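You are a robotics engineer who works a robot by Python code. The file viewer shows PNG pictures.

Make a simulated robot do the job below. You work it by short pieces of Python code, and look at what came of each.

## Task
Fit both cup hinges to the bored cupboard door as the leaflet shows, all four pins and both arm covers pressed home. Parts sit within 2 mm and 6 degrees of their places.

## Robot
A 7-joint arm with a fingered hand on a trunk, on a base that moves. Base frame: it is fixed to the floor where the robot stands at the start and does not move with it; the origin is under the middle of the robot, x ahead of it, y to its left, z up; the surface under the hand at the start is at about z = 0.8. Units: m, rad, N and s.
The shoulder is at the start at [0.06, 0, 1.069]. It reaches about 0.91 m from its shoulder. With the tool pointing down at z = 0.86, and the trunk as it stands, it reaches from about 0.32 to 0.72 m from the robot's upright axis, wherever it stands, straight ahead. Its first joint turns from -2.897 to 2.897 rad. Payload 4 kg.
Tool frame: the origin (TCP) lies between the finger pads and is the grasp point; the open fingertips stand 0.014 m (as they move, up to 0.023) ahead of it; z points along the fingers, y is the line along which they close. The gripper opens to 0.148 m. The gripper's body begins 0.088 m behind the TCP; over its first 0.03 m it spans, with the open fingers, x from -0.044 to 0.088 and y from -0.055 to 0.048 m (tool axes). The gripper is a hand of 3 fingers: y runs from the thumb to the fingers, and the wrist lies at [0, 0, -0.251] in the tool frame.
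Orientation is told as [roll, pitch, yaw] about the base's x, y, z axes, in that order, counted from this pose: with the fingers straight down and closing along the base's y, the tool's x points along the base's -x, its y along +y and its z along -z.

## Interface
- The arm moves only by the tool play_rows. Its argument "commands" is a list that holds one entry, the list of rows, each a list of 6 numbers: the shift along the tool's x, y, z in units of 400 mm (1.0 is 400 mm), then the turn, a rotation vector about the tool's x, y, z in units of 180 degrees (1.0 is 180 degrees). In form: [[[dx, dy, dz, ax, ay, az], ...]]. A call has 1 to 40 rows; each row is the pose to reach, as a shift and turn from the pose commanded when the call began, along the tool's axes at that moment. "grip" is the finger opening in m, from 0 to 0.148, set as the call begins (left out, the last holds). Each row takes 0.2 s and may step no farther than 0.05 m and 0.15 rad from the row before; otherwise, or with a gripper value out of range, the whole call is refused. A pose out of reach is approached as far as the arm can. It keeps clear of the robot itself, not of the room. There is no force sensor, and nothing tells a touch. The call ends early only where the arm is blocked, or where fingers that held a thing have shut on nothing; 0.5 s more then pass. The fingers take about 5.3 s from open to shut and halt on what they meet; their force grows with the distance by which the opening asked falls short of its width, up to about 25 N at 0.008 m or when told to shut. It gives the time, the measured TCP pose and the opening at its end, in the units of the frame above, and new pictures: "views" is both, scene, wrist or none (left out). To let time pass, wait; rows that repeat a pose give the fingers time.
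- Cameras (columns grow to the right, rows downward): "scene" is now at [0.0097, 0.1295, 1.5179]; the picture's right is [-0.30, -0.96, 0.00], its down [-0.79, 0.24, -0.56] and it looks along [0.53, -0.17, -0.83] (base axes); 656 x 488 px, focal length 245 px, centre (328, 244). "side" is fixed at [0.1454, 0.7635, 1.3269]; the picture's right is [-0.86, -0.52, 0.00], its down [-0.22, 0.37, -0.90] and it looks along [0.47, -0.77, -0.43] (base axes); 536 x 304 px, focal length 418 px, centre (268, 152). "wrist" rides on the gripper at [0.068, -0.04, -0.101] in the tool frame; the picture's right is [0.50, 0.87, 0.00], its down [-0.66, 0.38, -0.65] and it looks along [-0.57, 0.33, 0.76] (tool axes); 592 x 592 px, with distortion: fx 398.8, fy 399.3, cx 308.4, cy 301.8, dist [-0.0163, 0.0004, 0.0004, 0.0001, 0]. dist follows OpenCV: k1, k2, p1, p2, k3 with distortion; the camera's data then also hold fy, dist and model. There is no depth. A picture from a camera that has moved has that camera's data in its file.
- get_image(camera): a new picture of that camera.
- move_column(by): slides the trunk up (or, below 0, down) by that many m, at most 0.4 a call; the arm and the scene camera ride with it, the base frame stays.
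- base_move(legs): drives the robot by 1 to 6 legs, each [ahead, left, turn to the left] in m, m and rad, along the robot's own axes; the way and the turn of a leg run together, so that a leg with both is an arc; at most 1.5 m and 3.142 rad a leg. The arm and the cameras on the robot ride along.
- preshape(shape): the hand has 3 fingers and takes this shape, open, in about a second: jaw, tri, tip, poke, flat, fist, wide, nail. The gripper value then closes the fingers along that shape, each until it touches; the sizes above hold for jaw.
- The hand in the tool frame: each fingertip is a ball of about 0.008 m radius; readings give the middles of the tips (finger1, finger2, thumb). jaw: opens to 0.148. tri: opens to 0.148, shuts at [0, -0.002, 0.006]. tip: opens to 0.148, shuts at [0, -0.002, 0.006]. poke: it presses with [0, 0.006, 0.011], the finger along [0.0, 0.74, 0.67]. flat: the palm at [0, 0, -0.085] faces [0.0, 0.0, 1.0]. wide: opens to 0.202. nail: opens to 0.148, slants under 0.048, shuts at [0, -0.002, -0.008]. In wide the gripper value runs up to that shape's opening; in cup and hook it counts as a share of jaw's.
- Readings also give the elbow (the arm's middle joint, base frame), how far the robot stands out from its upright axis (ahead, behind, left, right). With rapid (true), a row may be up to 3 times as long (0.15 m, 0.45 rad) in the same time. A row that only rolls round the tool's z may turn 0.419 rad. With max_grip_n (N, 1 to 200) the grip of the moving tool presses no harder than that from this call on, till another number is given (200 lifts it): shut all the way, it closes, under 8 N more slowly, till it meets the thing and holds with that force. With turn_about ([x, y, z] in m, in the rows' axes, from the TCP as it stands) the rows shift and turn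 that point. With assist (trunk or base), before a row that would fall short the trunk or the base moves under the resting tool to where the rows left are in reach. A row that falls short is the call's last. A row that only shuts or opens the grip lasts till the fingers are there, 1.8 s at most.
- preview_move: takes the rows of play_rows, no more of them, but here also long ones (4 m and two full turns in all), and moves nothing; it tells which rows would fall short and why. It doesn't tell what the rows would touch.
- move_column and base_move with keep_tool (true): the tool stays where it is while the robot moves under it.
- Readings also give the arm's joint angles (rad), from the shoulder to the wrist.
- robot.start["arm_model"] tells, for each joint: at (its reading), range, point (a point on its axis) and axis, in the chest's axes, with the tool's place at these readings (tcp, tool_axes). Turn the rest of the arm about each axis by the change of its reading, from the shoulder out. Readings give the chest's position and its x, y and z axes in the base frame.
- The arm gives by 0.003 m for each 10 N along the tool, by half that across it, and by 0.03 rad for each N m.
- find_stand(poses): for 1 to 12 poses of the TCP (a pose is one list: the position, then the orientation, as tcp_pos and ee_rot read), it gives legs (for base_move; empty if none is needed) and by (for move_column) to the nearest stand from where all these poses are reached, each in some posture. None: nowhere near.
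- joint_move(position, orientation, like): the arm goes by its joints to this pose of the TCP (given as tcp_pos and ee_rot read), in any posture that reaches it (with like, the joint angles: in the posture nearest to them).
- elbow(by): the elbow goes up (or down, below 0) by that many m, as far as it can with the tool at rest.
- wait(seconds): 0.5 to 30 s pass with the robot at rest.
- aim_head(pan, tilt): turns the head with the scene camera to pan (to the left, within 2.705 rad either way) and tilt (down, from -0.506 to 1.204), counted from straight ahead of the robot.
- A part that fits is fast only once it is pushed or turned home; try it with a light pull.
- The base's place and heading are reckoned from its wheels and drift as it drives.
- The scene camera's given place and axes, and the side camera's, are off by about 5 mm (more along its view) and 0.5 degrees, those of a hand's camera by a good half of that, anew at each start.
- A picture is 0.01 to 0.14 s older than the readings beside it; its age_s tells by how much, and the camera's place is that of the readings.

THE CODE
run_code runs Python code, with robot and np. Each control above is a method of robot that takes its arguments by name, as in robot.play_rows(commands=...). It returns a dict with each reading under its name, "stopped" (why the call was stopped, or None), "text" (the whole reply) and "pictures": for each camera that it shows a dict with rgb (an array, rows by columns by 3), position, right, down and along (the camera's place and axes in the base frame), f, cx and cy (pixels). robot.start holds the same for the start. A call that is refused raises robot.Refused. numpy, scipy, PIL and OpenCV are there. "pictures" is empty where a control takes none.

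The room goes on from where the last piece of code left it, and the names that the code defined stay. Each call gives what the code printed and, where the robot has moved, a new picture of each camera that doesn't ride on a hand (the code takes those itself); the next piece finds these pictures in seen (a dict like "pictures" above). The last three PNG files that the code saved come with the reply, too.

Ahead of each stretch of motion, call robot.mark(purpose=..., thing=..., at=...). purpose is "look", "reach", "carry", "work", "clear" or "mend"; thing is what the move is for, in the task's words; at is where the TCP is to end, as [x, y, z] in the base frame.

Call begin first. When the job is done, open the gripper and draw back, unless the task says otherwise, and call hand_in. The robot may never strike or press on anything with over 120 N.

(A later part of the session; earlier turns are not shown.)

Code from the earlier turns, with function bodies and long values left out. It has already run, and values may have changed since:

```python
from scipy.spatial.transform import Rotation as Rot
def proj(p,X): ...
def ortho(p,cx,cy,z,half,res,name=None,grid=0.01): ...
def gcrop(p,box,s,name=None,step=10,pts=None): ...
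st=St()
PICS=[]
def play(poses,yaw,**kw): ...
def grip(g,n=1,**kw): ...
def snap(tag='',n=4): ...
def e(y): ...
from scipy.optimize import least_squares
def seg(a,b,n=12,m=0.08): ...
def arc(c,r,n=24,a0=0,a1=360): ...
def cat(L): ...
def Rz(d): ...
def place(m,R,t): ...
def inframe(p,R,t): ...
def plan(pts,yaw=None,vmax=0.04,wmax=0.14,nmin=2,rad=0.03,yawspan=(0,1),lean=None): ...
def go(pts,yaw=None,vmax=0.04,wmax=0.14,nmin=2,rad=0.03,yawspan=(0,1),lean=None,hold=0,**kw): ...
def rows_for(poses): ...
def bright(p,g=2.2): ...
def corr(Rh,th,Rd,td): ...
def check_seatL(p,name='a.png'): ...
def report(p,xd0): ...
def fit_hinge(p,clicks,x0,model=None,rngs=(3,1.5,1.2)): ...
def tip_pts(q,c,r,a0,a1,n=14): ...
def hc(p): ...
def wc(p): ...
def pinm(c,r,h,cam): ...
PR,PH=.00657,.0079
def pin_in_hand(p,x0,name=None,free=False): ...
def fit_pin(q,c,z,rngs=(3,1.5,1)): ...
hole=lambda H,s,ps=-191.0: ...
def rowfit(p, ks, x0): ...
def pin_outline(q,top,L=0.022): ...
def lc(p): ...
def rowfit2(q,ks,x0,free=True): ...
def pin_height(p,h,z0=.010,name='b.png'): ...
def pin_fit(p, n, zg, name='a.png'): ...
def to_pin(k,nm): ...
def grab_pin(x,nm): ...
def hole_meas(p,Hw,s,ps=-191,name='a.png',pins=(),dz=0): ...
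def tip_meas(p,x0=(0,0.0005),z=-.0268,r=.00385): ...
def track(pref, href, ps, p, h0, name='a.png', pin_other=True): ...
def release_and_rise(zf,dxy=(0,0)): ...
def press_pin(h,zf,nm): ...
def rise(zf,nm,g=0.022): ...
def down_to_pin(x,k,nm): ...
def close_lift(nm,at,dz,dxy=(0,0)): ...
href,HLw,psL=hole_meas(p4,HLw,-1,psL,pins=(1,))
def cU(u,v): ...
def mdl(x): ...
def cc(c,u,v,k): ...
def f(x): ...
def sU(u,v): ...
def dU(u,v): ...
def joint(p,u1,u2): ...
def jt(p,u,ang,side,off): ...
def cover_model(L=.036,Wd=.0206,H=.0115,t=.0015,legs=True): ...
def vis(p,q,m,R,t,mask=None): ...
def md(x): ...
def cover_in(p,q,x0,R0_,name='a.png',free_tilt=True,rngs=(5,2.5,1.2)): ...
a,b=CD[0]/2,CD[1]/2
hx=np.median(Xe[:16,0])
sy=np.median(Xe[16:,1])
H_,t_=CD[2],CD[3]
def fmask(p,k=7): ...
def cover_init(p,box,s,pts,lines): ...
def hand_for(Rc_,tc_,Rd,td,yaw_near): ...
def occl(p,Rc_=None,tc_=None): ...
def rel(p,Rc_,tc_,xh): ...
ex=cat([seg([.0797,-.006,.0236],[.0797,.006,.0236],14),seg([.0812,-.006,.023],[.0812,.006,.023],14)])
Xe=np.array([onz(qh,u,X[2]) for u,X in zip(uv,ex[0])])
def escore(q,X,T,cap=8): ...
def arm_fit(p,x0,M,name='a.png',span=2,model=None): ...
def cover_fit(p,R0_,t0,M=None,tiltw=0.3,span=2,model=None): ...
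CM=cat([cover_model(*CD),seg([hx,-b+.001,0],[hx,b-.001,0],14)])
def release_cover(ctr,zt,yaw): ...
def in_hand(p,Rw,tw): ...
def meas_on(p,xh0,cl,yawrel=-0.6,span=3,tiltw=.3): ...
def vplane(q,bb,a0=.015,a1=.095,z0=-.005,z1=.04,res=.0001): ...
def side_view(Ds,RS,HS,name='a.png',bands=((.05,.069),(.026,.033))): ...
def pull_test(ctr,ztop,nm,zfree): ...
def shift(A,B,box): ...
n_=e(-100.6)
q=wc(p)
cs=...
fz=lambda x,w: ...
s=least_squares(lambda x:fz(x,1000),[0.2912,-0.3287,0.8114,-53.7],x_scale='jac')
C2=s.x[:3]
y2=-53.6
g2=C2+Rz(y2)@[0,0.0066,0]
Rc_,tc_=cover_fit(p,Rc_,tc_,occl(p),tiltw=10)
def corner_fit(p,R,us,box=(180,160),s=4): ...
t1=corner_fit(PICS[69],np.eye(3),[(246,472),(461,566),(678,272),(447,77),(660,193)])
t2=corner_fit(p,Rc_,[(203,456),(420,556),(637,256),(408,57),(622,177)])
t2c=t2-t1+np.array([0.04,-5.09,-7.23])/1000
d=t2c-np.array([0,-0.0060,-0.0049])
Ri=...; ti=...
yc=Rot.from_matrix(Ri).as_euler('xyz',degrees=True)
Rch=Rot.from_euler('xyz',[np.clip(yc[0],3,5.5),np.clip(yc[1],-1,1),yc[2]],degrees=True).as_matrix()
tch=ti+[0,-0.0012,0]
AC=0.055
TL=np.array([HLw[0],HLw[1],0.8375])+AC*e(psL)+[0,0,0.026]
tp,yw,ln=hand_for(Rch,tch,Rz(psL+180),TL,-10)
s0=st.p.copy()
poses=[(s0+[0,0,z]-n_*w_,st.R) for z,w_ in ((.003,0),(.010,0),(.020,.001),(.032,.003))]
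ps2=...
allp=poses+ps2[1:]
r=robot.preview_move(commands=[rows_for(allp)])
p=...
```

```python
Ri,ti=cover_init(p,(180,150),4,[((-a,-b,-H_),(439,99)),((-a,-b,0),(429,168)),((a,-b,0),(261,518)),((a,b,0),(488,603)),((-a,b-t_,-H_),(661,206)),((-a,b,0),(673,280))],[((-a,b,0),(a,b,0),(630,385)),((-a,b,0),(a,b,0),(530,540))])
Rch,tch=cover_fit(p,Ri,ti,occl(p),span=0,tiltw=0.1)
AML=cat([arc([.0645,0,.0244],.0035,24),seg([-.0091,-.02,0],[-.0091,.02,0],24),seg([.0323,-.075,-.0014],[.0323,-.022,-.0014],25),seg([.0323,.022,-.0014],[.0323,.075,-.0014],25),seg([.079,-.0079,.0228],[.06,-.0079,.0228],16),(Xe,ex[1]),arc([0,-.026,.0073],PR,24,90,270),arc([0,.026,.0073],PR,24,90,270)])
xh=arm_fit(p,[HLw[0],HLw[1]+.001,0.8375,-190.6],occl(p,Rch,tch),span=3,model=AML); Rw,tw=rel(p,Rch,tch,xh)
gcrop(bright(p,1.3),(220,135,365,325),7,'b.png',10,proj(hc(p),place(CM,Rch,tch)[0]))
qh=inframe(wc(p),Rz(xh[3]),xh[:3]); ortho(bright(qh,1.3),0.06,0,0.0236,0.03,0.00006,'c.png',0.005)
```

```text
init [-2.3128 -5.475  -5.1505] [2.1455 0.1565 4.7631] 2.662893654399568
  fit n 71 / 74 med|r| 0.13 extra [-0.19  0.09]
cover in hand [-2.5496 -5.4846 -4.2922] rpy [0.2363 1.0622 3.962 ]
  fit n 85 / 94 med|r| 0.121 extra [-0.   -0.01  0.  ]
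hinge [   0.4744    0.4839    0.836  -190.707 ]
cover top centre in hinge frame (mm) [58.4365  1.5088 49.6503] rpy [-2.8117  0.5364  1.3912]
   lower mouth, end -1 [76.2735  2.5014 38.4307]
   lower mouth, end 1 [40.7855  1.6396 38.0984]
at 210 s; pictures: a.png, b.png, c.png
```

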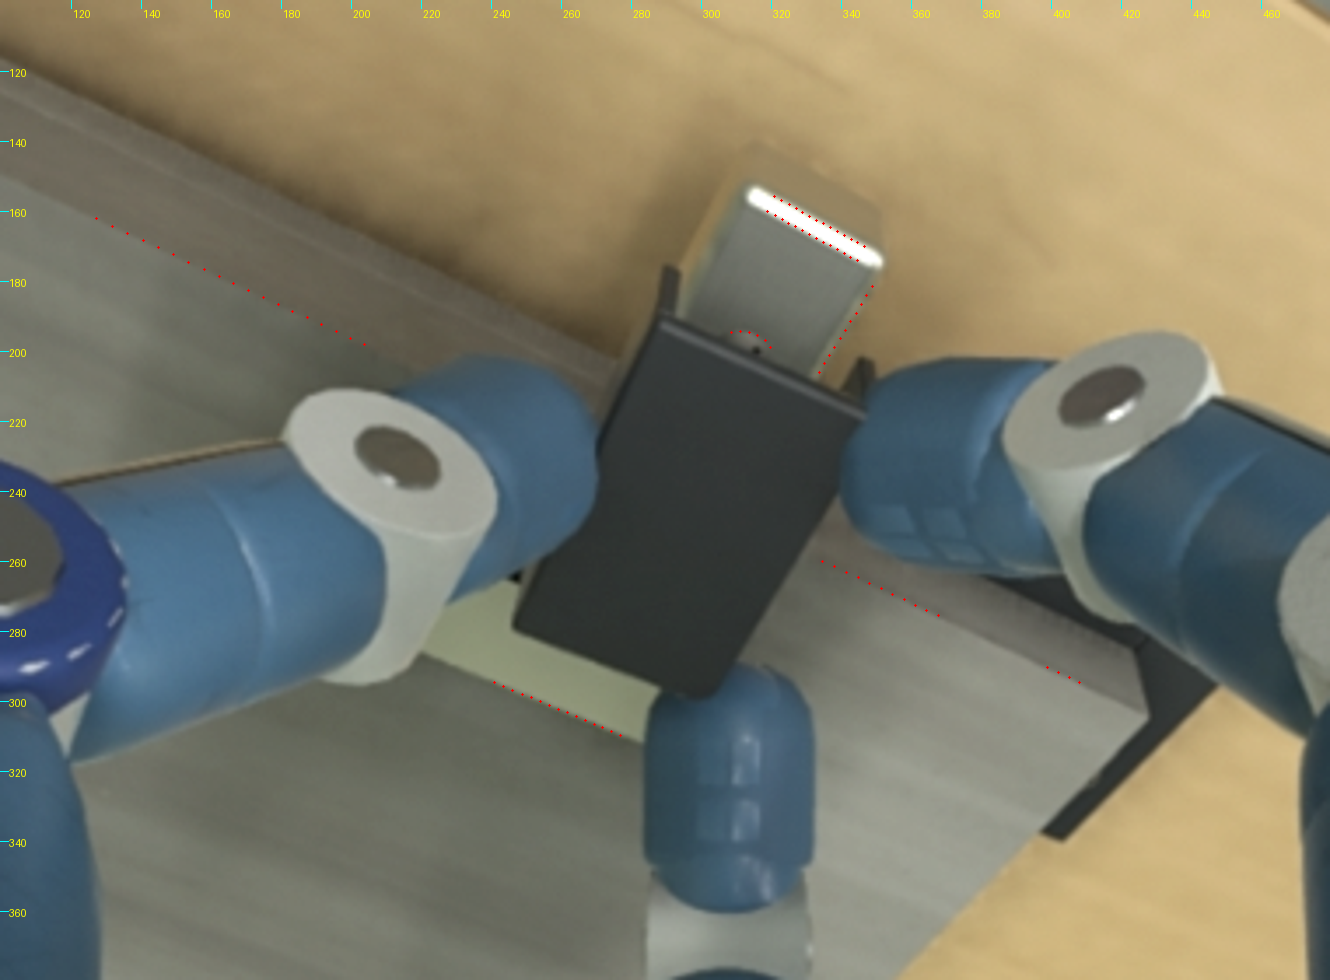

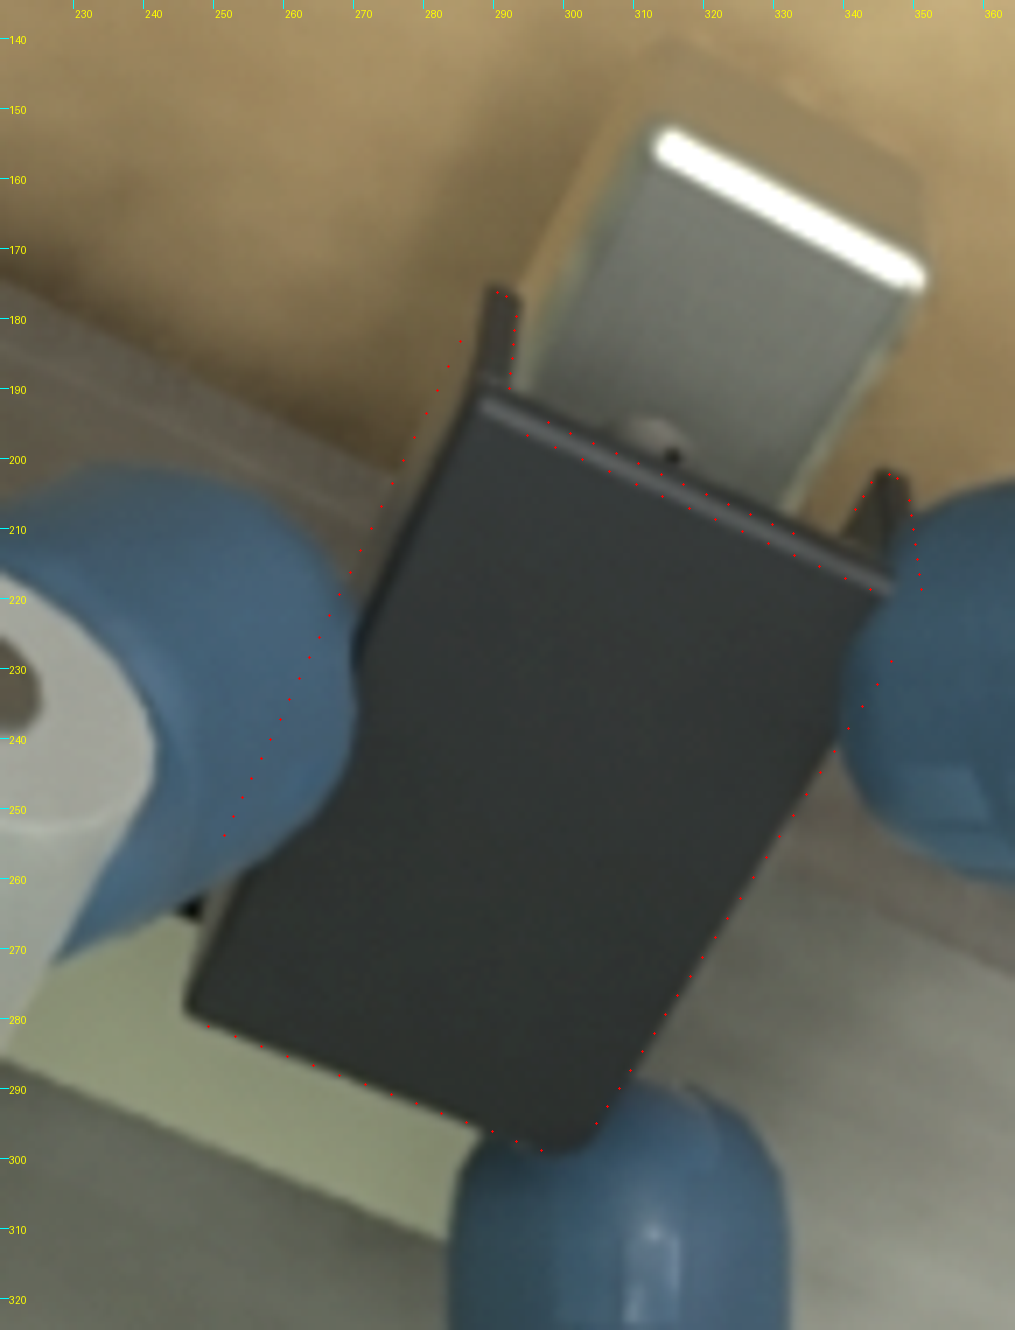

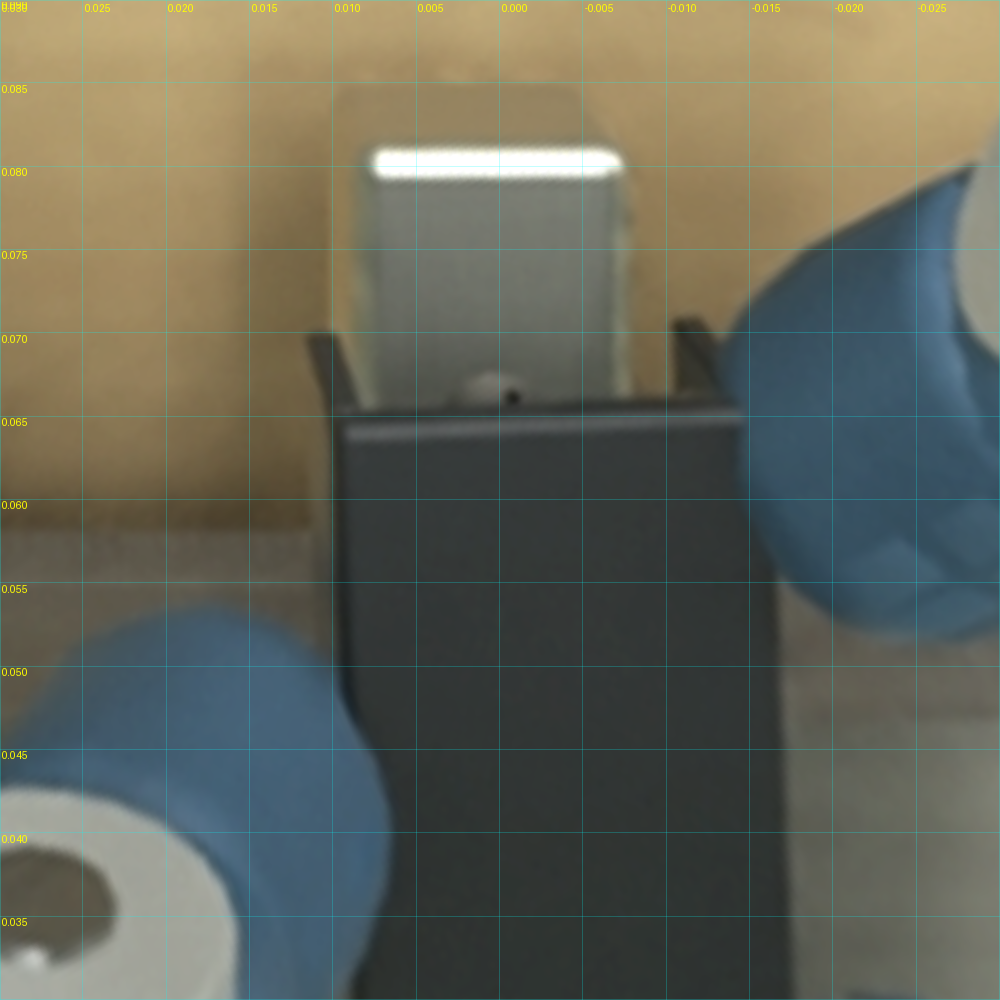

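```python
Rd=Rz(xh[3]+180)@Rot.from_euler('xyz',[-0.4,0.2,0],degrees=True).as_matrix(); td=xh[:3]+Rz(xh[3])@[AC,0.0001,0.0368]
pn,yn,ln=corr(Rw,tw,Rd,td); print(pn,yn,ln)
go([pn],yn,vmax=0.004,lean=ln)
p=snap('cover2 low'); Rch,tch=cover_fit(p,Rch,tch,occl(p),span=0.5,tiltw=0.2)
xh=arm_fit(p,xh,occl(p,Rch,tch),span=2,model=AML); Rw,tw=rel(p,Rch,tch,xh)
gcrop(bright(p,1.3),(220,135,365,325),7,'b.png',10,proj(hc(p),place(CM,Rch,tch)[0]))
qh=inframe(wc(p),Rz(xh[3]),xh[:3]); ortho(bright(qh,1.3),0.055,0,0.0236,0.033,0.00006,'c.png',0.005)
```

```text
[0.4242 0.4987 0.8771] -14.566618297050638 [-0.535  -1.0531]
t 211.5 stopped None 
 cmd [0.4242 0.4987 0.8771] -14.57 tcp [0.4249, 0.4967, 0.8757] d(mm) [ 0.7 -2.  -1.4] rot [ -0.57  -0.86 -14.5 ] open 0.0286 
 tips [[0.0182, 0.0101, 0.0052], [-0.0175, 0.0113, 0.0048], [-0.0001, -0.0218, 0.0056]] 
 q [-0.874, 0.724, -0.012, 1.508, -0.014, 0.913, -0.445] elbow [0.2388, 0.2902, 1.2981] chest [0.0182, 0.0998, 1.0694]
pic 85 cam in cmd tool [ 0.0695 -0.0402 -0.1005] rot [ 0.0021  0.0025 -0.0008]
  fit n 73 / 73 med|r| 0.164 extra [0.14 0.03]
cover in hand [-2.6356 -5.6429 -4.2292] rpy [0.9175 1.21   3.9103]
  fit n 83 / 93 med|r| 0.126 extra [0.01 0.01 0.  ]
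hinge [   0.4735    0.4835    0.8365 -190.6901]
cover top centre in hinge frame (mm) [54.2383 -0.3445 36.3628] rpy [0.1986 0.3473 0.0652]
   lower mouth, end -1 [72.0571 -0.3637 25.0707]
   lower mouth, end 1 [36.5578 -0.4041 24.8555]
at 212 s; pictures: scene, side, a.png, b.png, c.png
```

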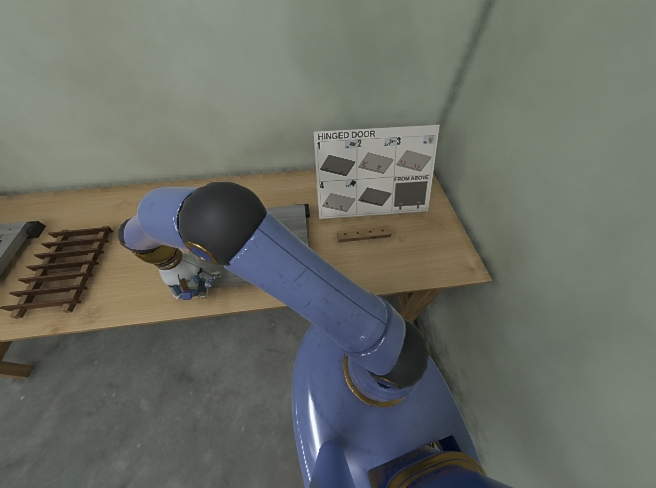

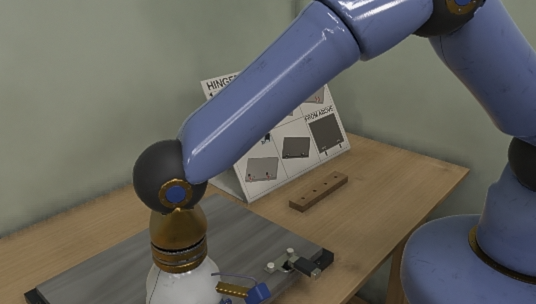

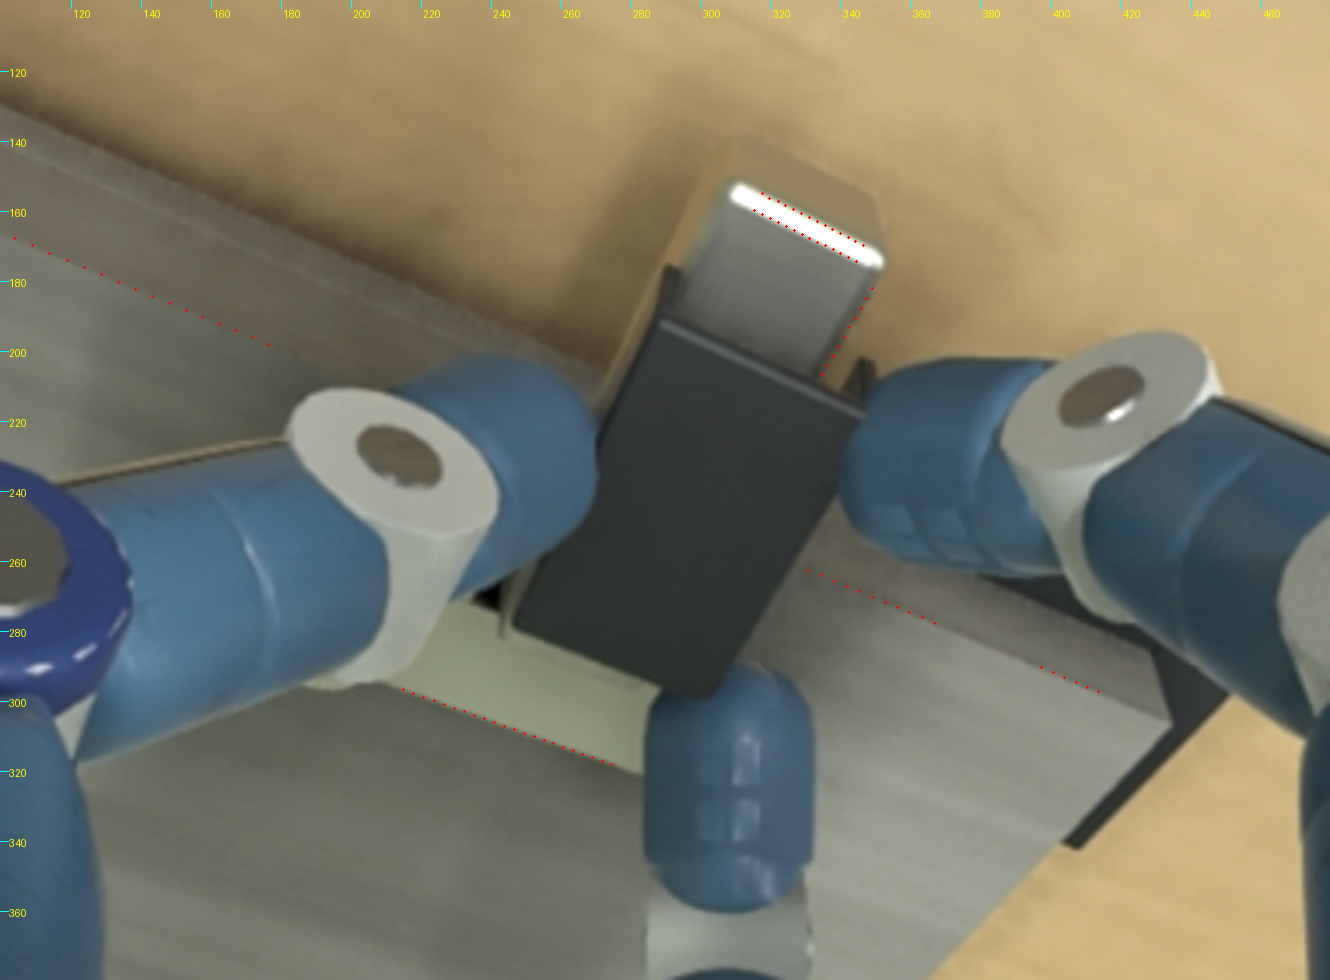

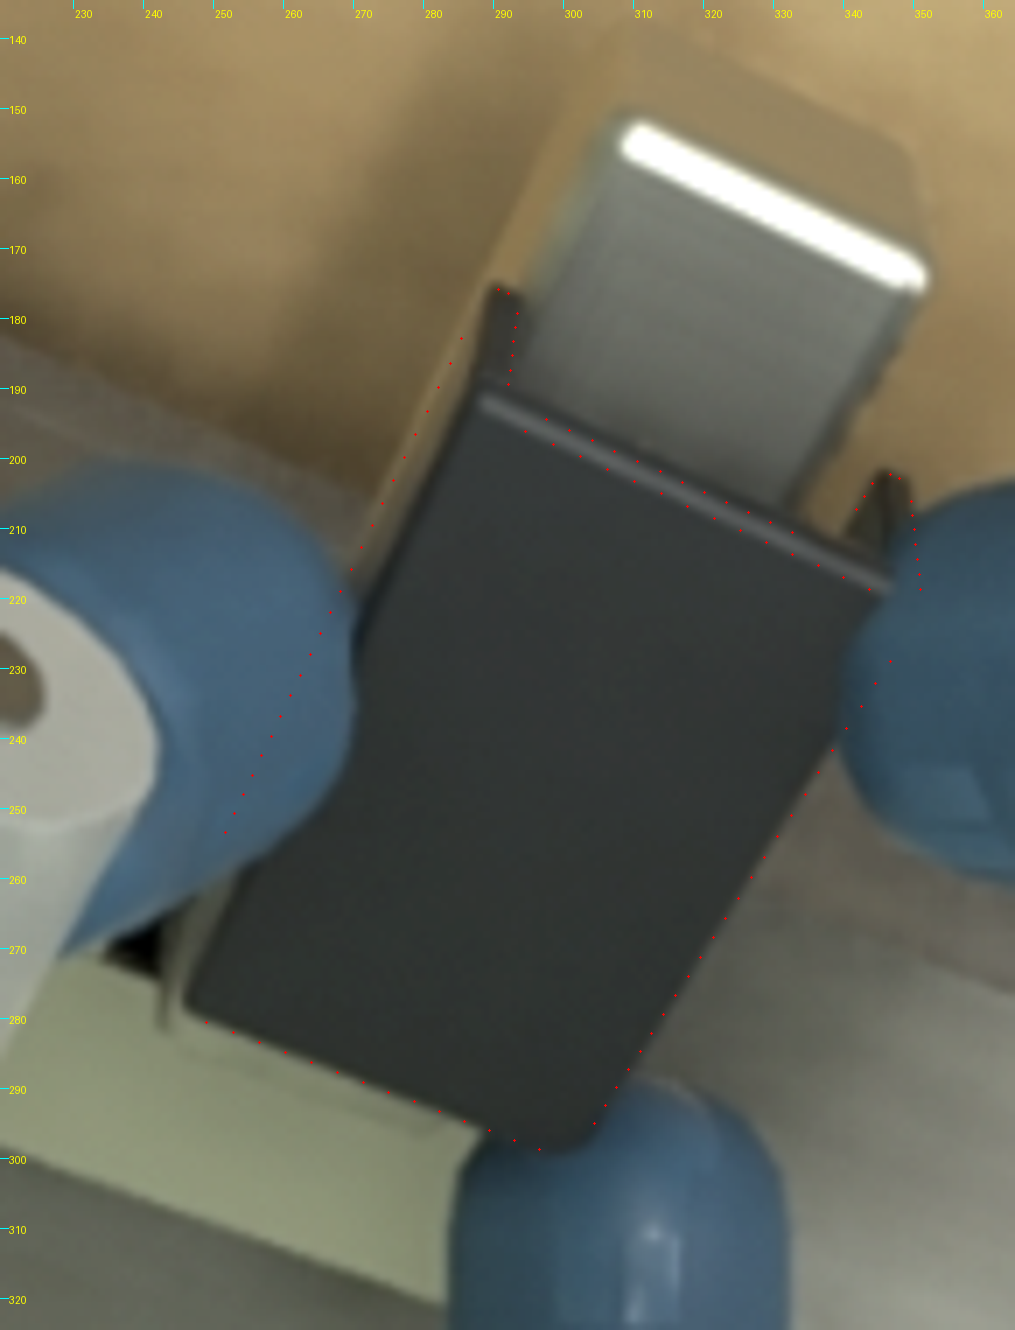

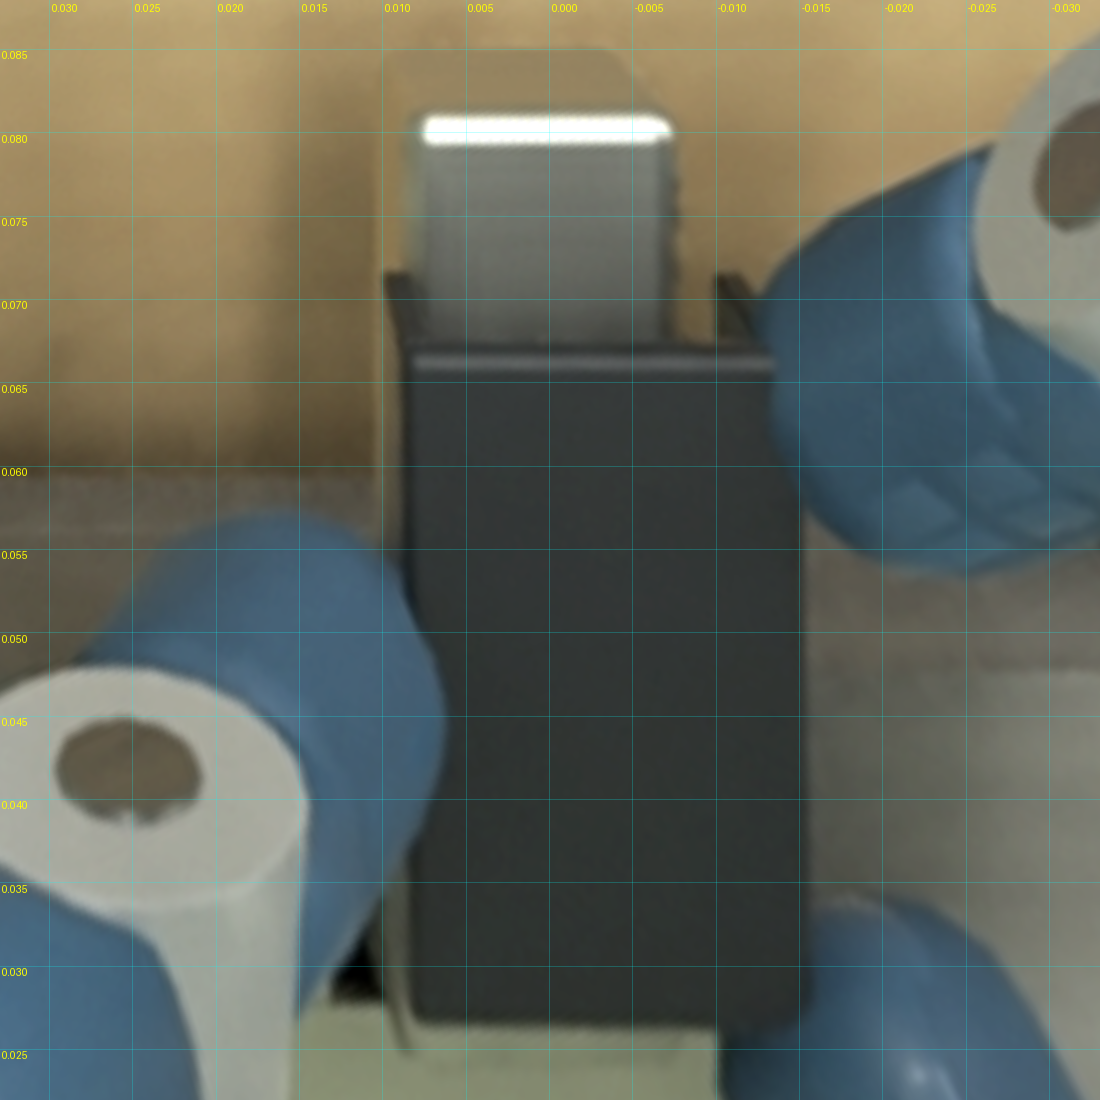

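```python
Rh_=Rz(xh[3]); s0=st.p.copy()
play([(s0+Rh_@np.array(d)/1000,st.R) for d in ((.4,.5,-.1),(.7,.8,-.6),(.7,.8,-1.8),(.7,.8,-3.2),(.7,.8,-4.2))],st.yaw)
def look(tag):
    global p,Rch,tch,xh,Rw,tw
    p=snap(tag); Rch,tch=cover_fit(p,Rch,tch,occl(p),span=1,tiltw=0.2)
    xh=arm_fit(p,xh,occl(p,Rch,tch),span=3,model=AML); Rw,tw=rel(p,Rch,tch,xh)
    gcrop(bright(p,1.3),(220,135,365,325),7,'b.png',10,proj(hc(p),place(CM,Rch,tch)[0]))
    qh=inframe(wc(p),Rz(xh[3]),xh[:3]); ortho(bright(qh,1.3),0.055,0,0.0236,0.033,0.00008,'c.png',0.005)
look('cover2 started')
```

```text
t 212.8 stopped None 
 cmd [0.4233 0.4981 0.8729] -14.57 tcp [0.4243, 0.4965, 0.871] d(mm) [ 1.  -1.6 -1.9] rot [ -0.63  -0.86 -14.5 ] open 0.0286 
 tips [[0.0182, 0.0101, 0.0052], [-0.0175, 0.0113, 0.0048], [-0.0001, -0.0218, 0.0056]] 
 q [-0.895, 0.731, -0.045, 1.51, 0.014, 0.904, -0.466] elbow [0.2357, 0.2924, 1.2933] chest [0.0182, 0.0997, 1.069]
pic 86 cam in cmd tool [ 0.0692 -0.04   -0.0986] rot [ 0.0016  0.0022 -0.0029]
  fit n 66 / 73 med|r| 0.115 extra [-0.24 -0.09]
cover in hand [-2.4474 -5.4803 -4.6127] rpy [-0.3083  0.7707  3.1701]
  fit n 105 / 109 med|r| 0.272 extra [ 0.01  0.03 -0.01]
hinge [   0.4721    0.4838    0.8375 -190.608 ]
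cover top centre in hinge frame (mm) [53.2841  0.2765 30.8341] rpy [-0.9902 -0.1169 -0.6313]
   lower mouth, end -1 [71.0119  0.2782 19.3996]
   lower mouth, end 1 [35.5141  0.6693 19.472 ]
at 213 s; pictures: scene, side, a.png, b.png, c.png
```

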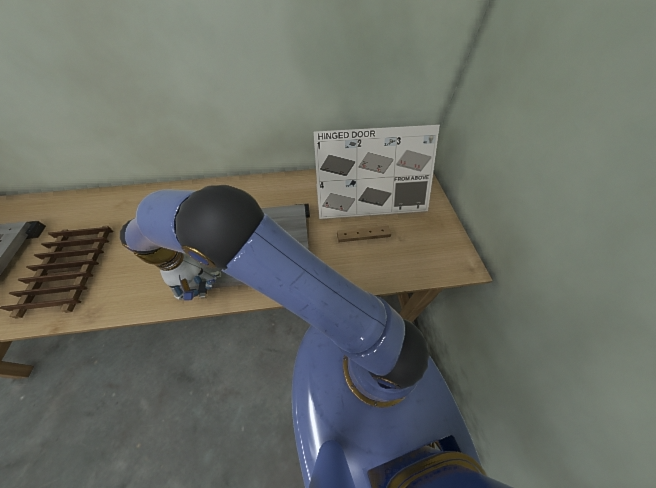

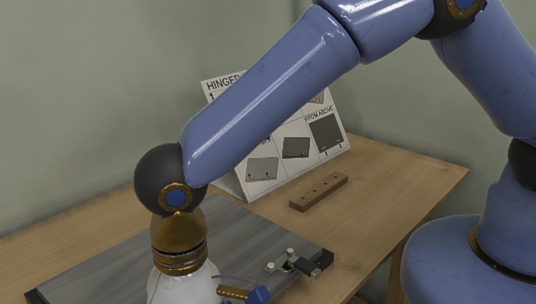

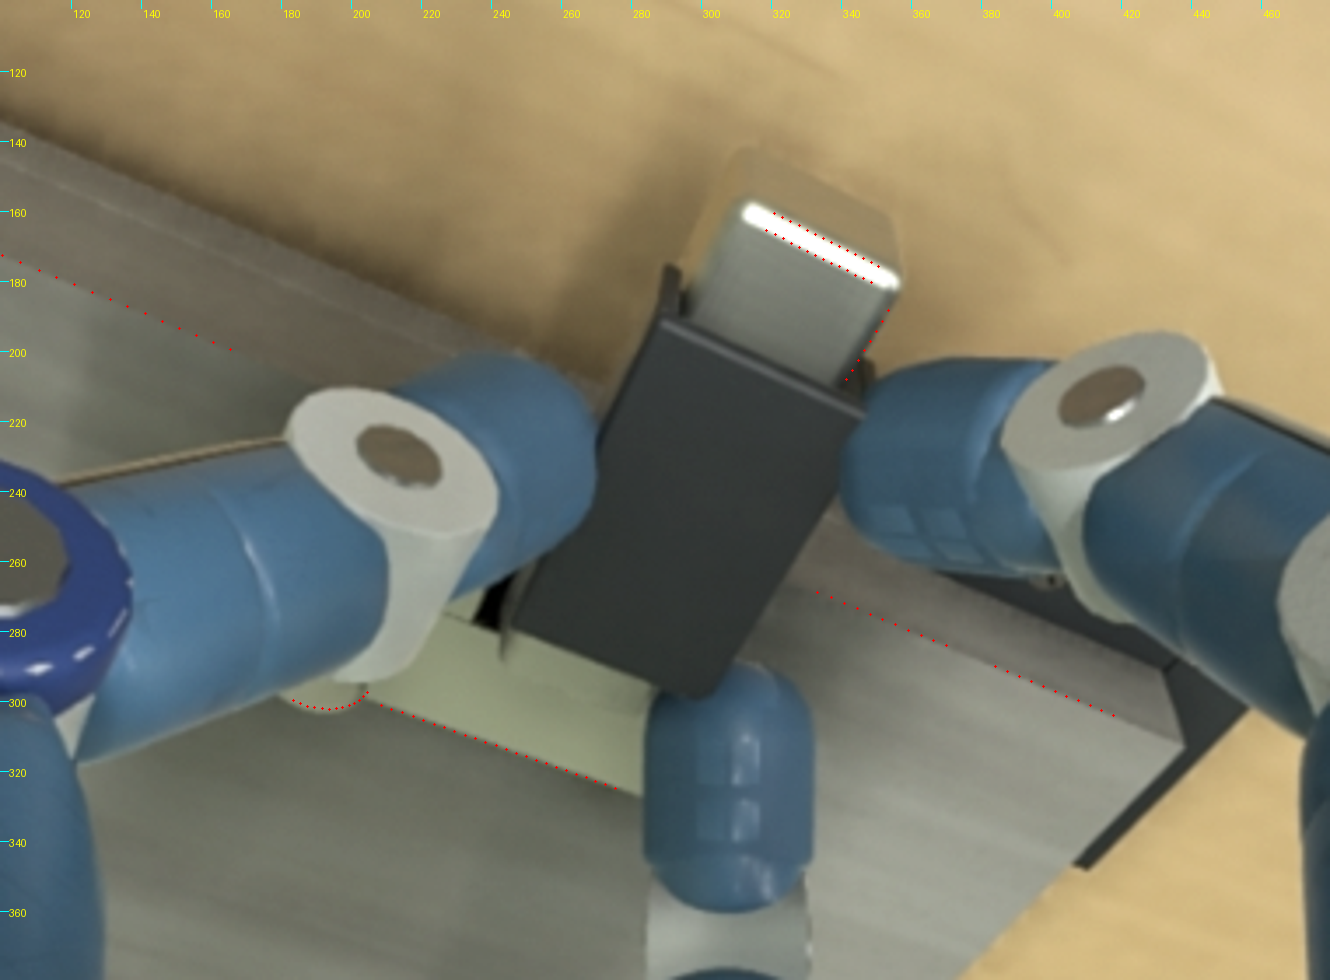

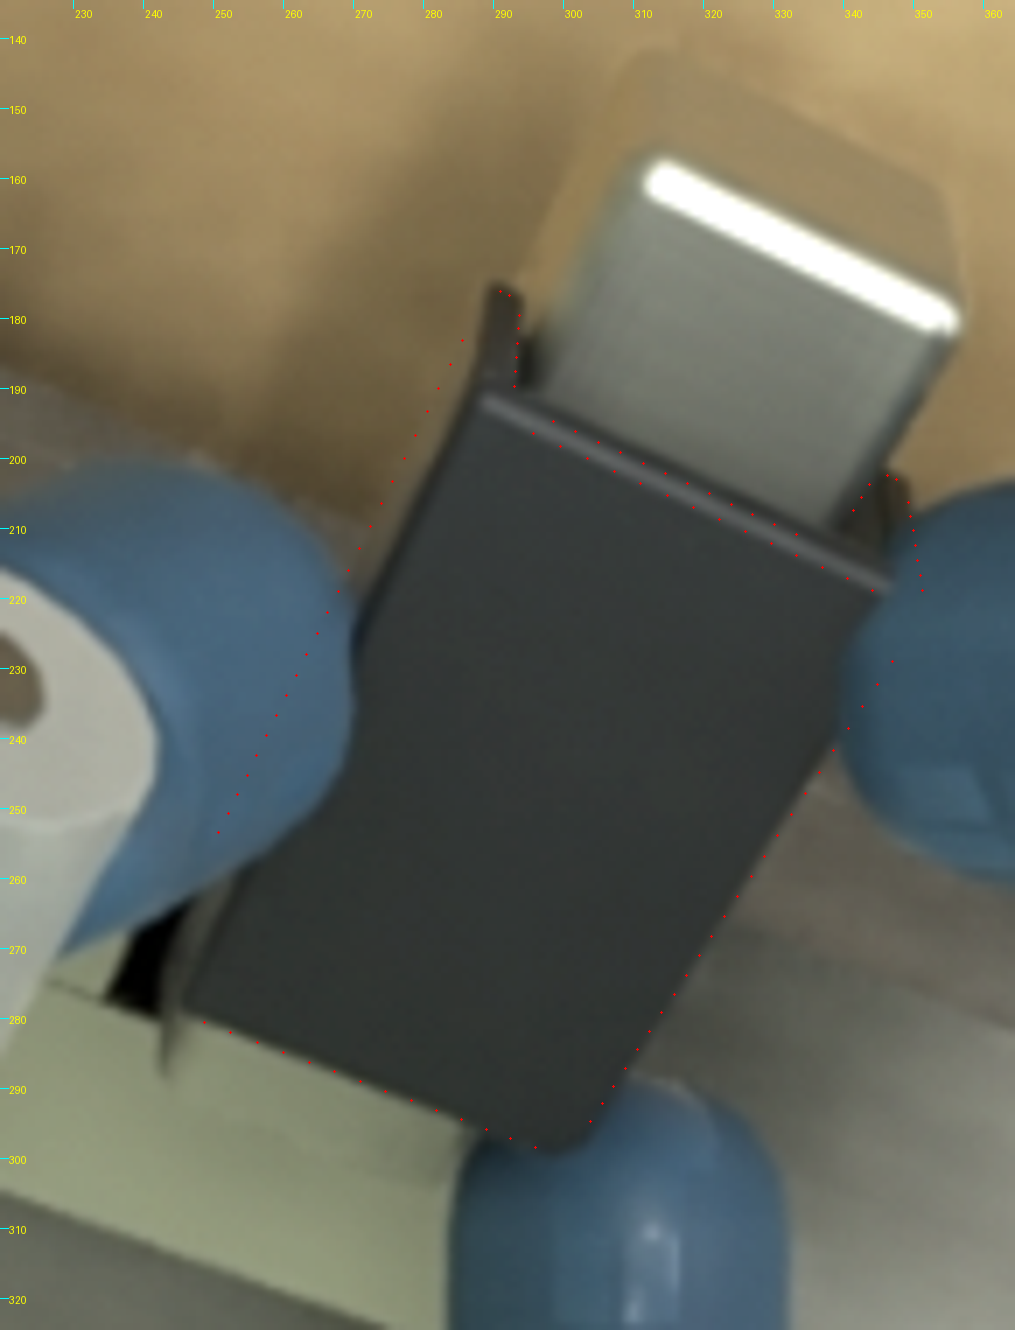

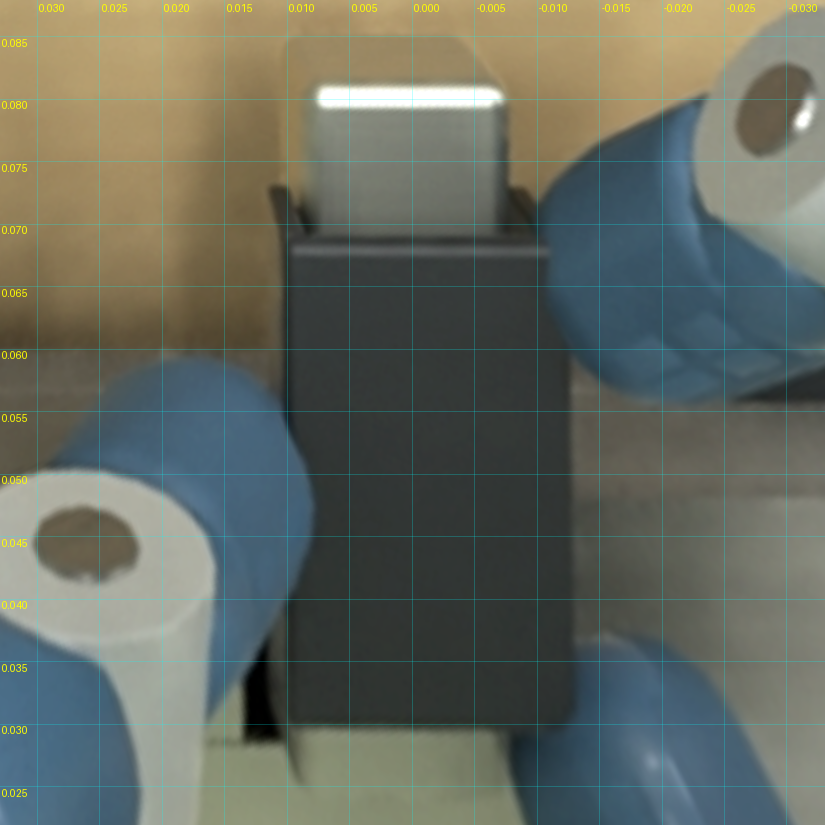

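```python
Rh_=Rz(xh[3]); s0=st.p.copy()
play([(s0+Rh_@np.array(d)/1000,st.R) for d in ((.7,0,-.7),(1.3,0,-1.6),(1.6,0,-2.3))],st.yaw)
look('cover2 on')
```

```text
t 213.6 stopped None 
 cmd [0.4218 0.4984 0.8706] -14.57 tcp [0.422, 0.4965, 0.8698] d(mm) [ 0.2 -1.9 -0.8] rot [ -0.63  -0.86 -14.5 ] open 0.0285 
 tips [[0.0182, 0.0101, 0.0052], [-0.0175, 0.0113, 0.0048], [-0.0001, -0.0218, 0.0056]] 
 q [-0.897, 0.733, -0.045, 1.517, 0.014, 0.897, -0.464] elbow [0.235, 0.2937, 1.2947] chest [0.0181, 0.0997, 1.069]
pic 87 cam in cmd tool [ 0.0679 -0.0416 -0.1001] rot [ 0.0018  0.0043 -0.0025]
  fit n 67 / 73 med|r| 0.12 extra [ 0.64 -0.51]
cover in hand [-1.3642 -4.4172 -7.0522] rpy [ 2.9239 -1.753   4.9688]
  fit n 105 / 109 med|r| 0.227 extra [-0.01  0.01  0.03]
hinge [   0.472     0.4844    0.8372 -190.6492]
cover top centre in hinge frame (mm) [53.474  -0.029  26.3464] rpy [ 2.2166 -2.5002  1.2129]
   lower mouth, end -1 [70.7156 -0.1049 14.1915]
   lower mouth, end 1 [35.2574 -0.8557 15.7401]
at 214 s; pictures: scene, side, a.png, b.png, c.png
```

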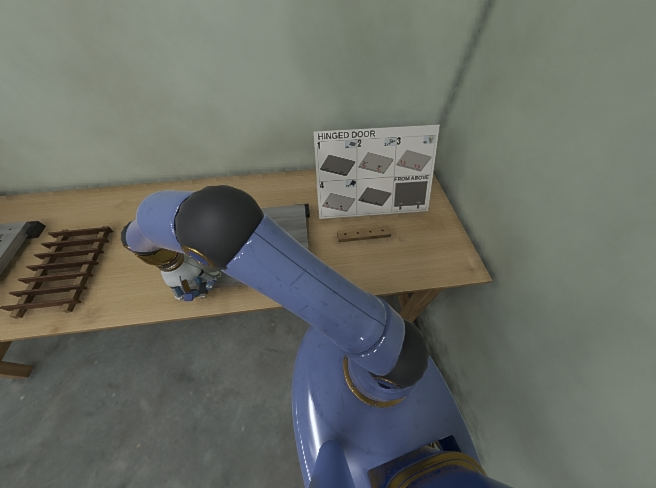

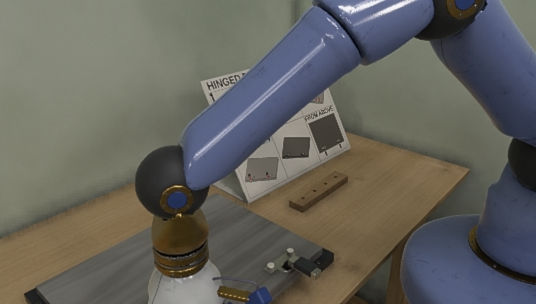

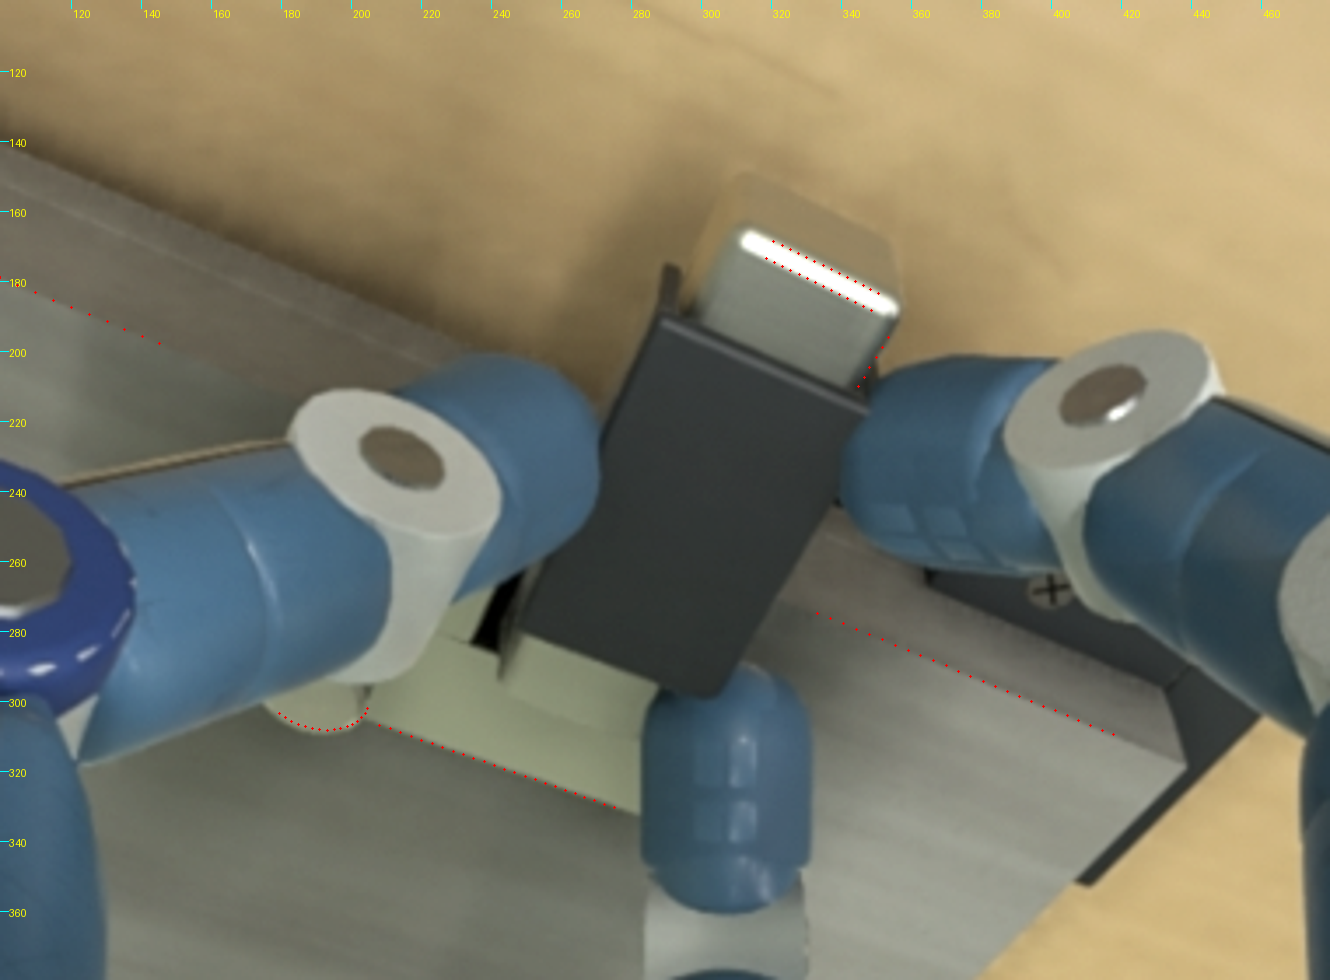

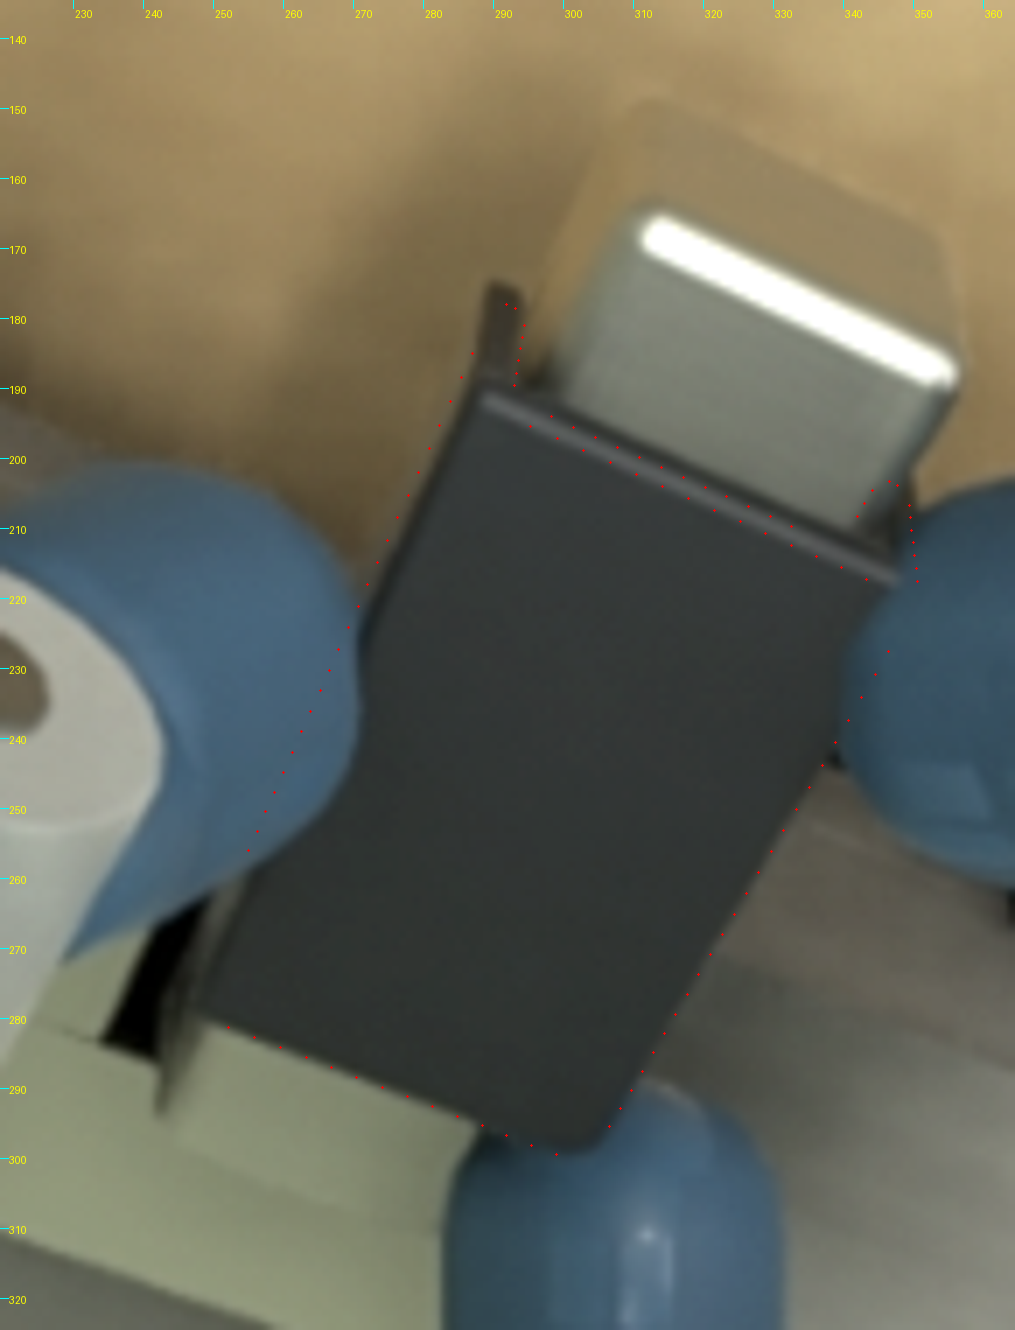

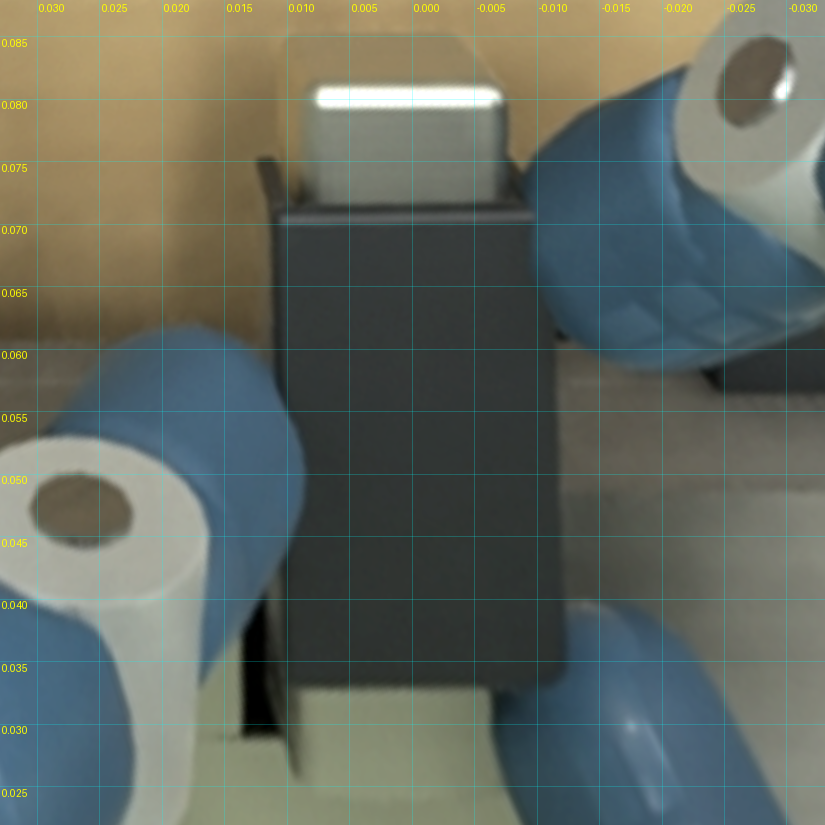

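```python
Rm2=Rot.from_euler('xyz',[0.3,1.0,4.0],degrees=True).as_matrix(); tm2=np.array([-2.6,-5.3,-4.3])/1000
rel(p,Rm2,tm2,xh)
Rh_=Rz(xh[3]); s0=st.p.copy(); ds=((.1,-.2,-.8),(.2,-.4,-2),(.2,-.4,-3.5),(.2,-.4,-5),(.2,-.4,-6.3),(.2,-.4,-7.0))
robot.mark(purpose='work',thing='second arm cover',at=(s0+Rh_@np.array(ds[-1])/1000).tolist())
play([(s0+Rh_@np.array(d)/1000,st.R) for d in ds],st.yaw)
CMfull=CM
CM=cat([seg([-a,b,0],[a,b,0],24),seg([a,-b,0],[a,b,0],14),seg([-a,-b+t_+.003,-t_],[-a,b-t_-.003,-t_],12,.12),seg([-a,b,-H_+.005],[-a,b,0],5,.15),seg([-a,-b+t_,-H_],[-a,-b+t_,-t_-.003],8,.15),seg([-a,-b,-H_],[-a,-b,-t_],8,.15),seg([-a,-b,-H_],[-a,-b+t_,-H_],6,.3),seg([hx,-b+.001,0],[hx,b-.001,0],14),seg([-a,sy,0],[a,sy,0],24)])
Rch,tch=Rm2,tm2+[0,0,.001]
look('cover2 pushed')
```

```text
cover top centre in hinge frame (mm) [54.8019  0.7372 29.0906] rpy [-0.394   0.2408  0.2104]
   lower mouth, end -1 [72.5992  0.881  17.7655]
   lower mouth, end 1 [37.0998  0.7506 17.6164]
t 215.1 stopped None 
 cmd [0.4217 0.4988 0.8636] -14.57 tcp [0.422, 0.497, 0.8657] d(mm) [ 0.3 -1.8  2.1] rot [ -0.63  -0.86 -14.5 ] open 0.0301 
 tips [[0.0157, 0.0098, 0.0051], [-0.018, 0.0096, 0.005], [0.0002, -0.0218, 0.005]] 
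 q [-0.899, 0.744, -0.044, 1.513, 0.012, 0.892, -0.461] elbow [0.2373, 0.2969, 1.2914] chest [0.0177, 0.0991, 1.0691]
pic 88 cam in cmd tool [ 0.0683 -0.0406 -0.1024] rot [ 0.003   0.0015 -0.002 ]
  fit n 80 / 80 med|r| 0.092 extra [ 0.14 -0.16]
cover in hand [-2.7753 -5.5858 -2.9577] rpy [1.0254 0.1956 5.0014]
  fit n 101 / 106 med|r| 0.202 extra [-0.02  0.01  0.03]
hinge [   0.4718    0.4841    0.835  -190.7337]
cover top centre in hinge frame (mm) [55.1019  0.2792 25.6818] rpy [ 0.2321 -0.7072  1.2782]
   lower mouth, end -1 [72.7065  0.6258 14.0637]
   lower mouth, end 1 [37.2181 -0.166  14.5018]
at 215 s; pictures: scene, side, a.png, b.png, c.png
```

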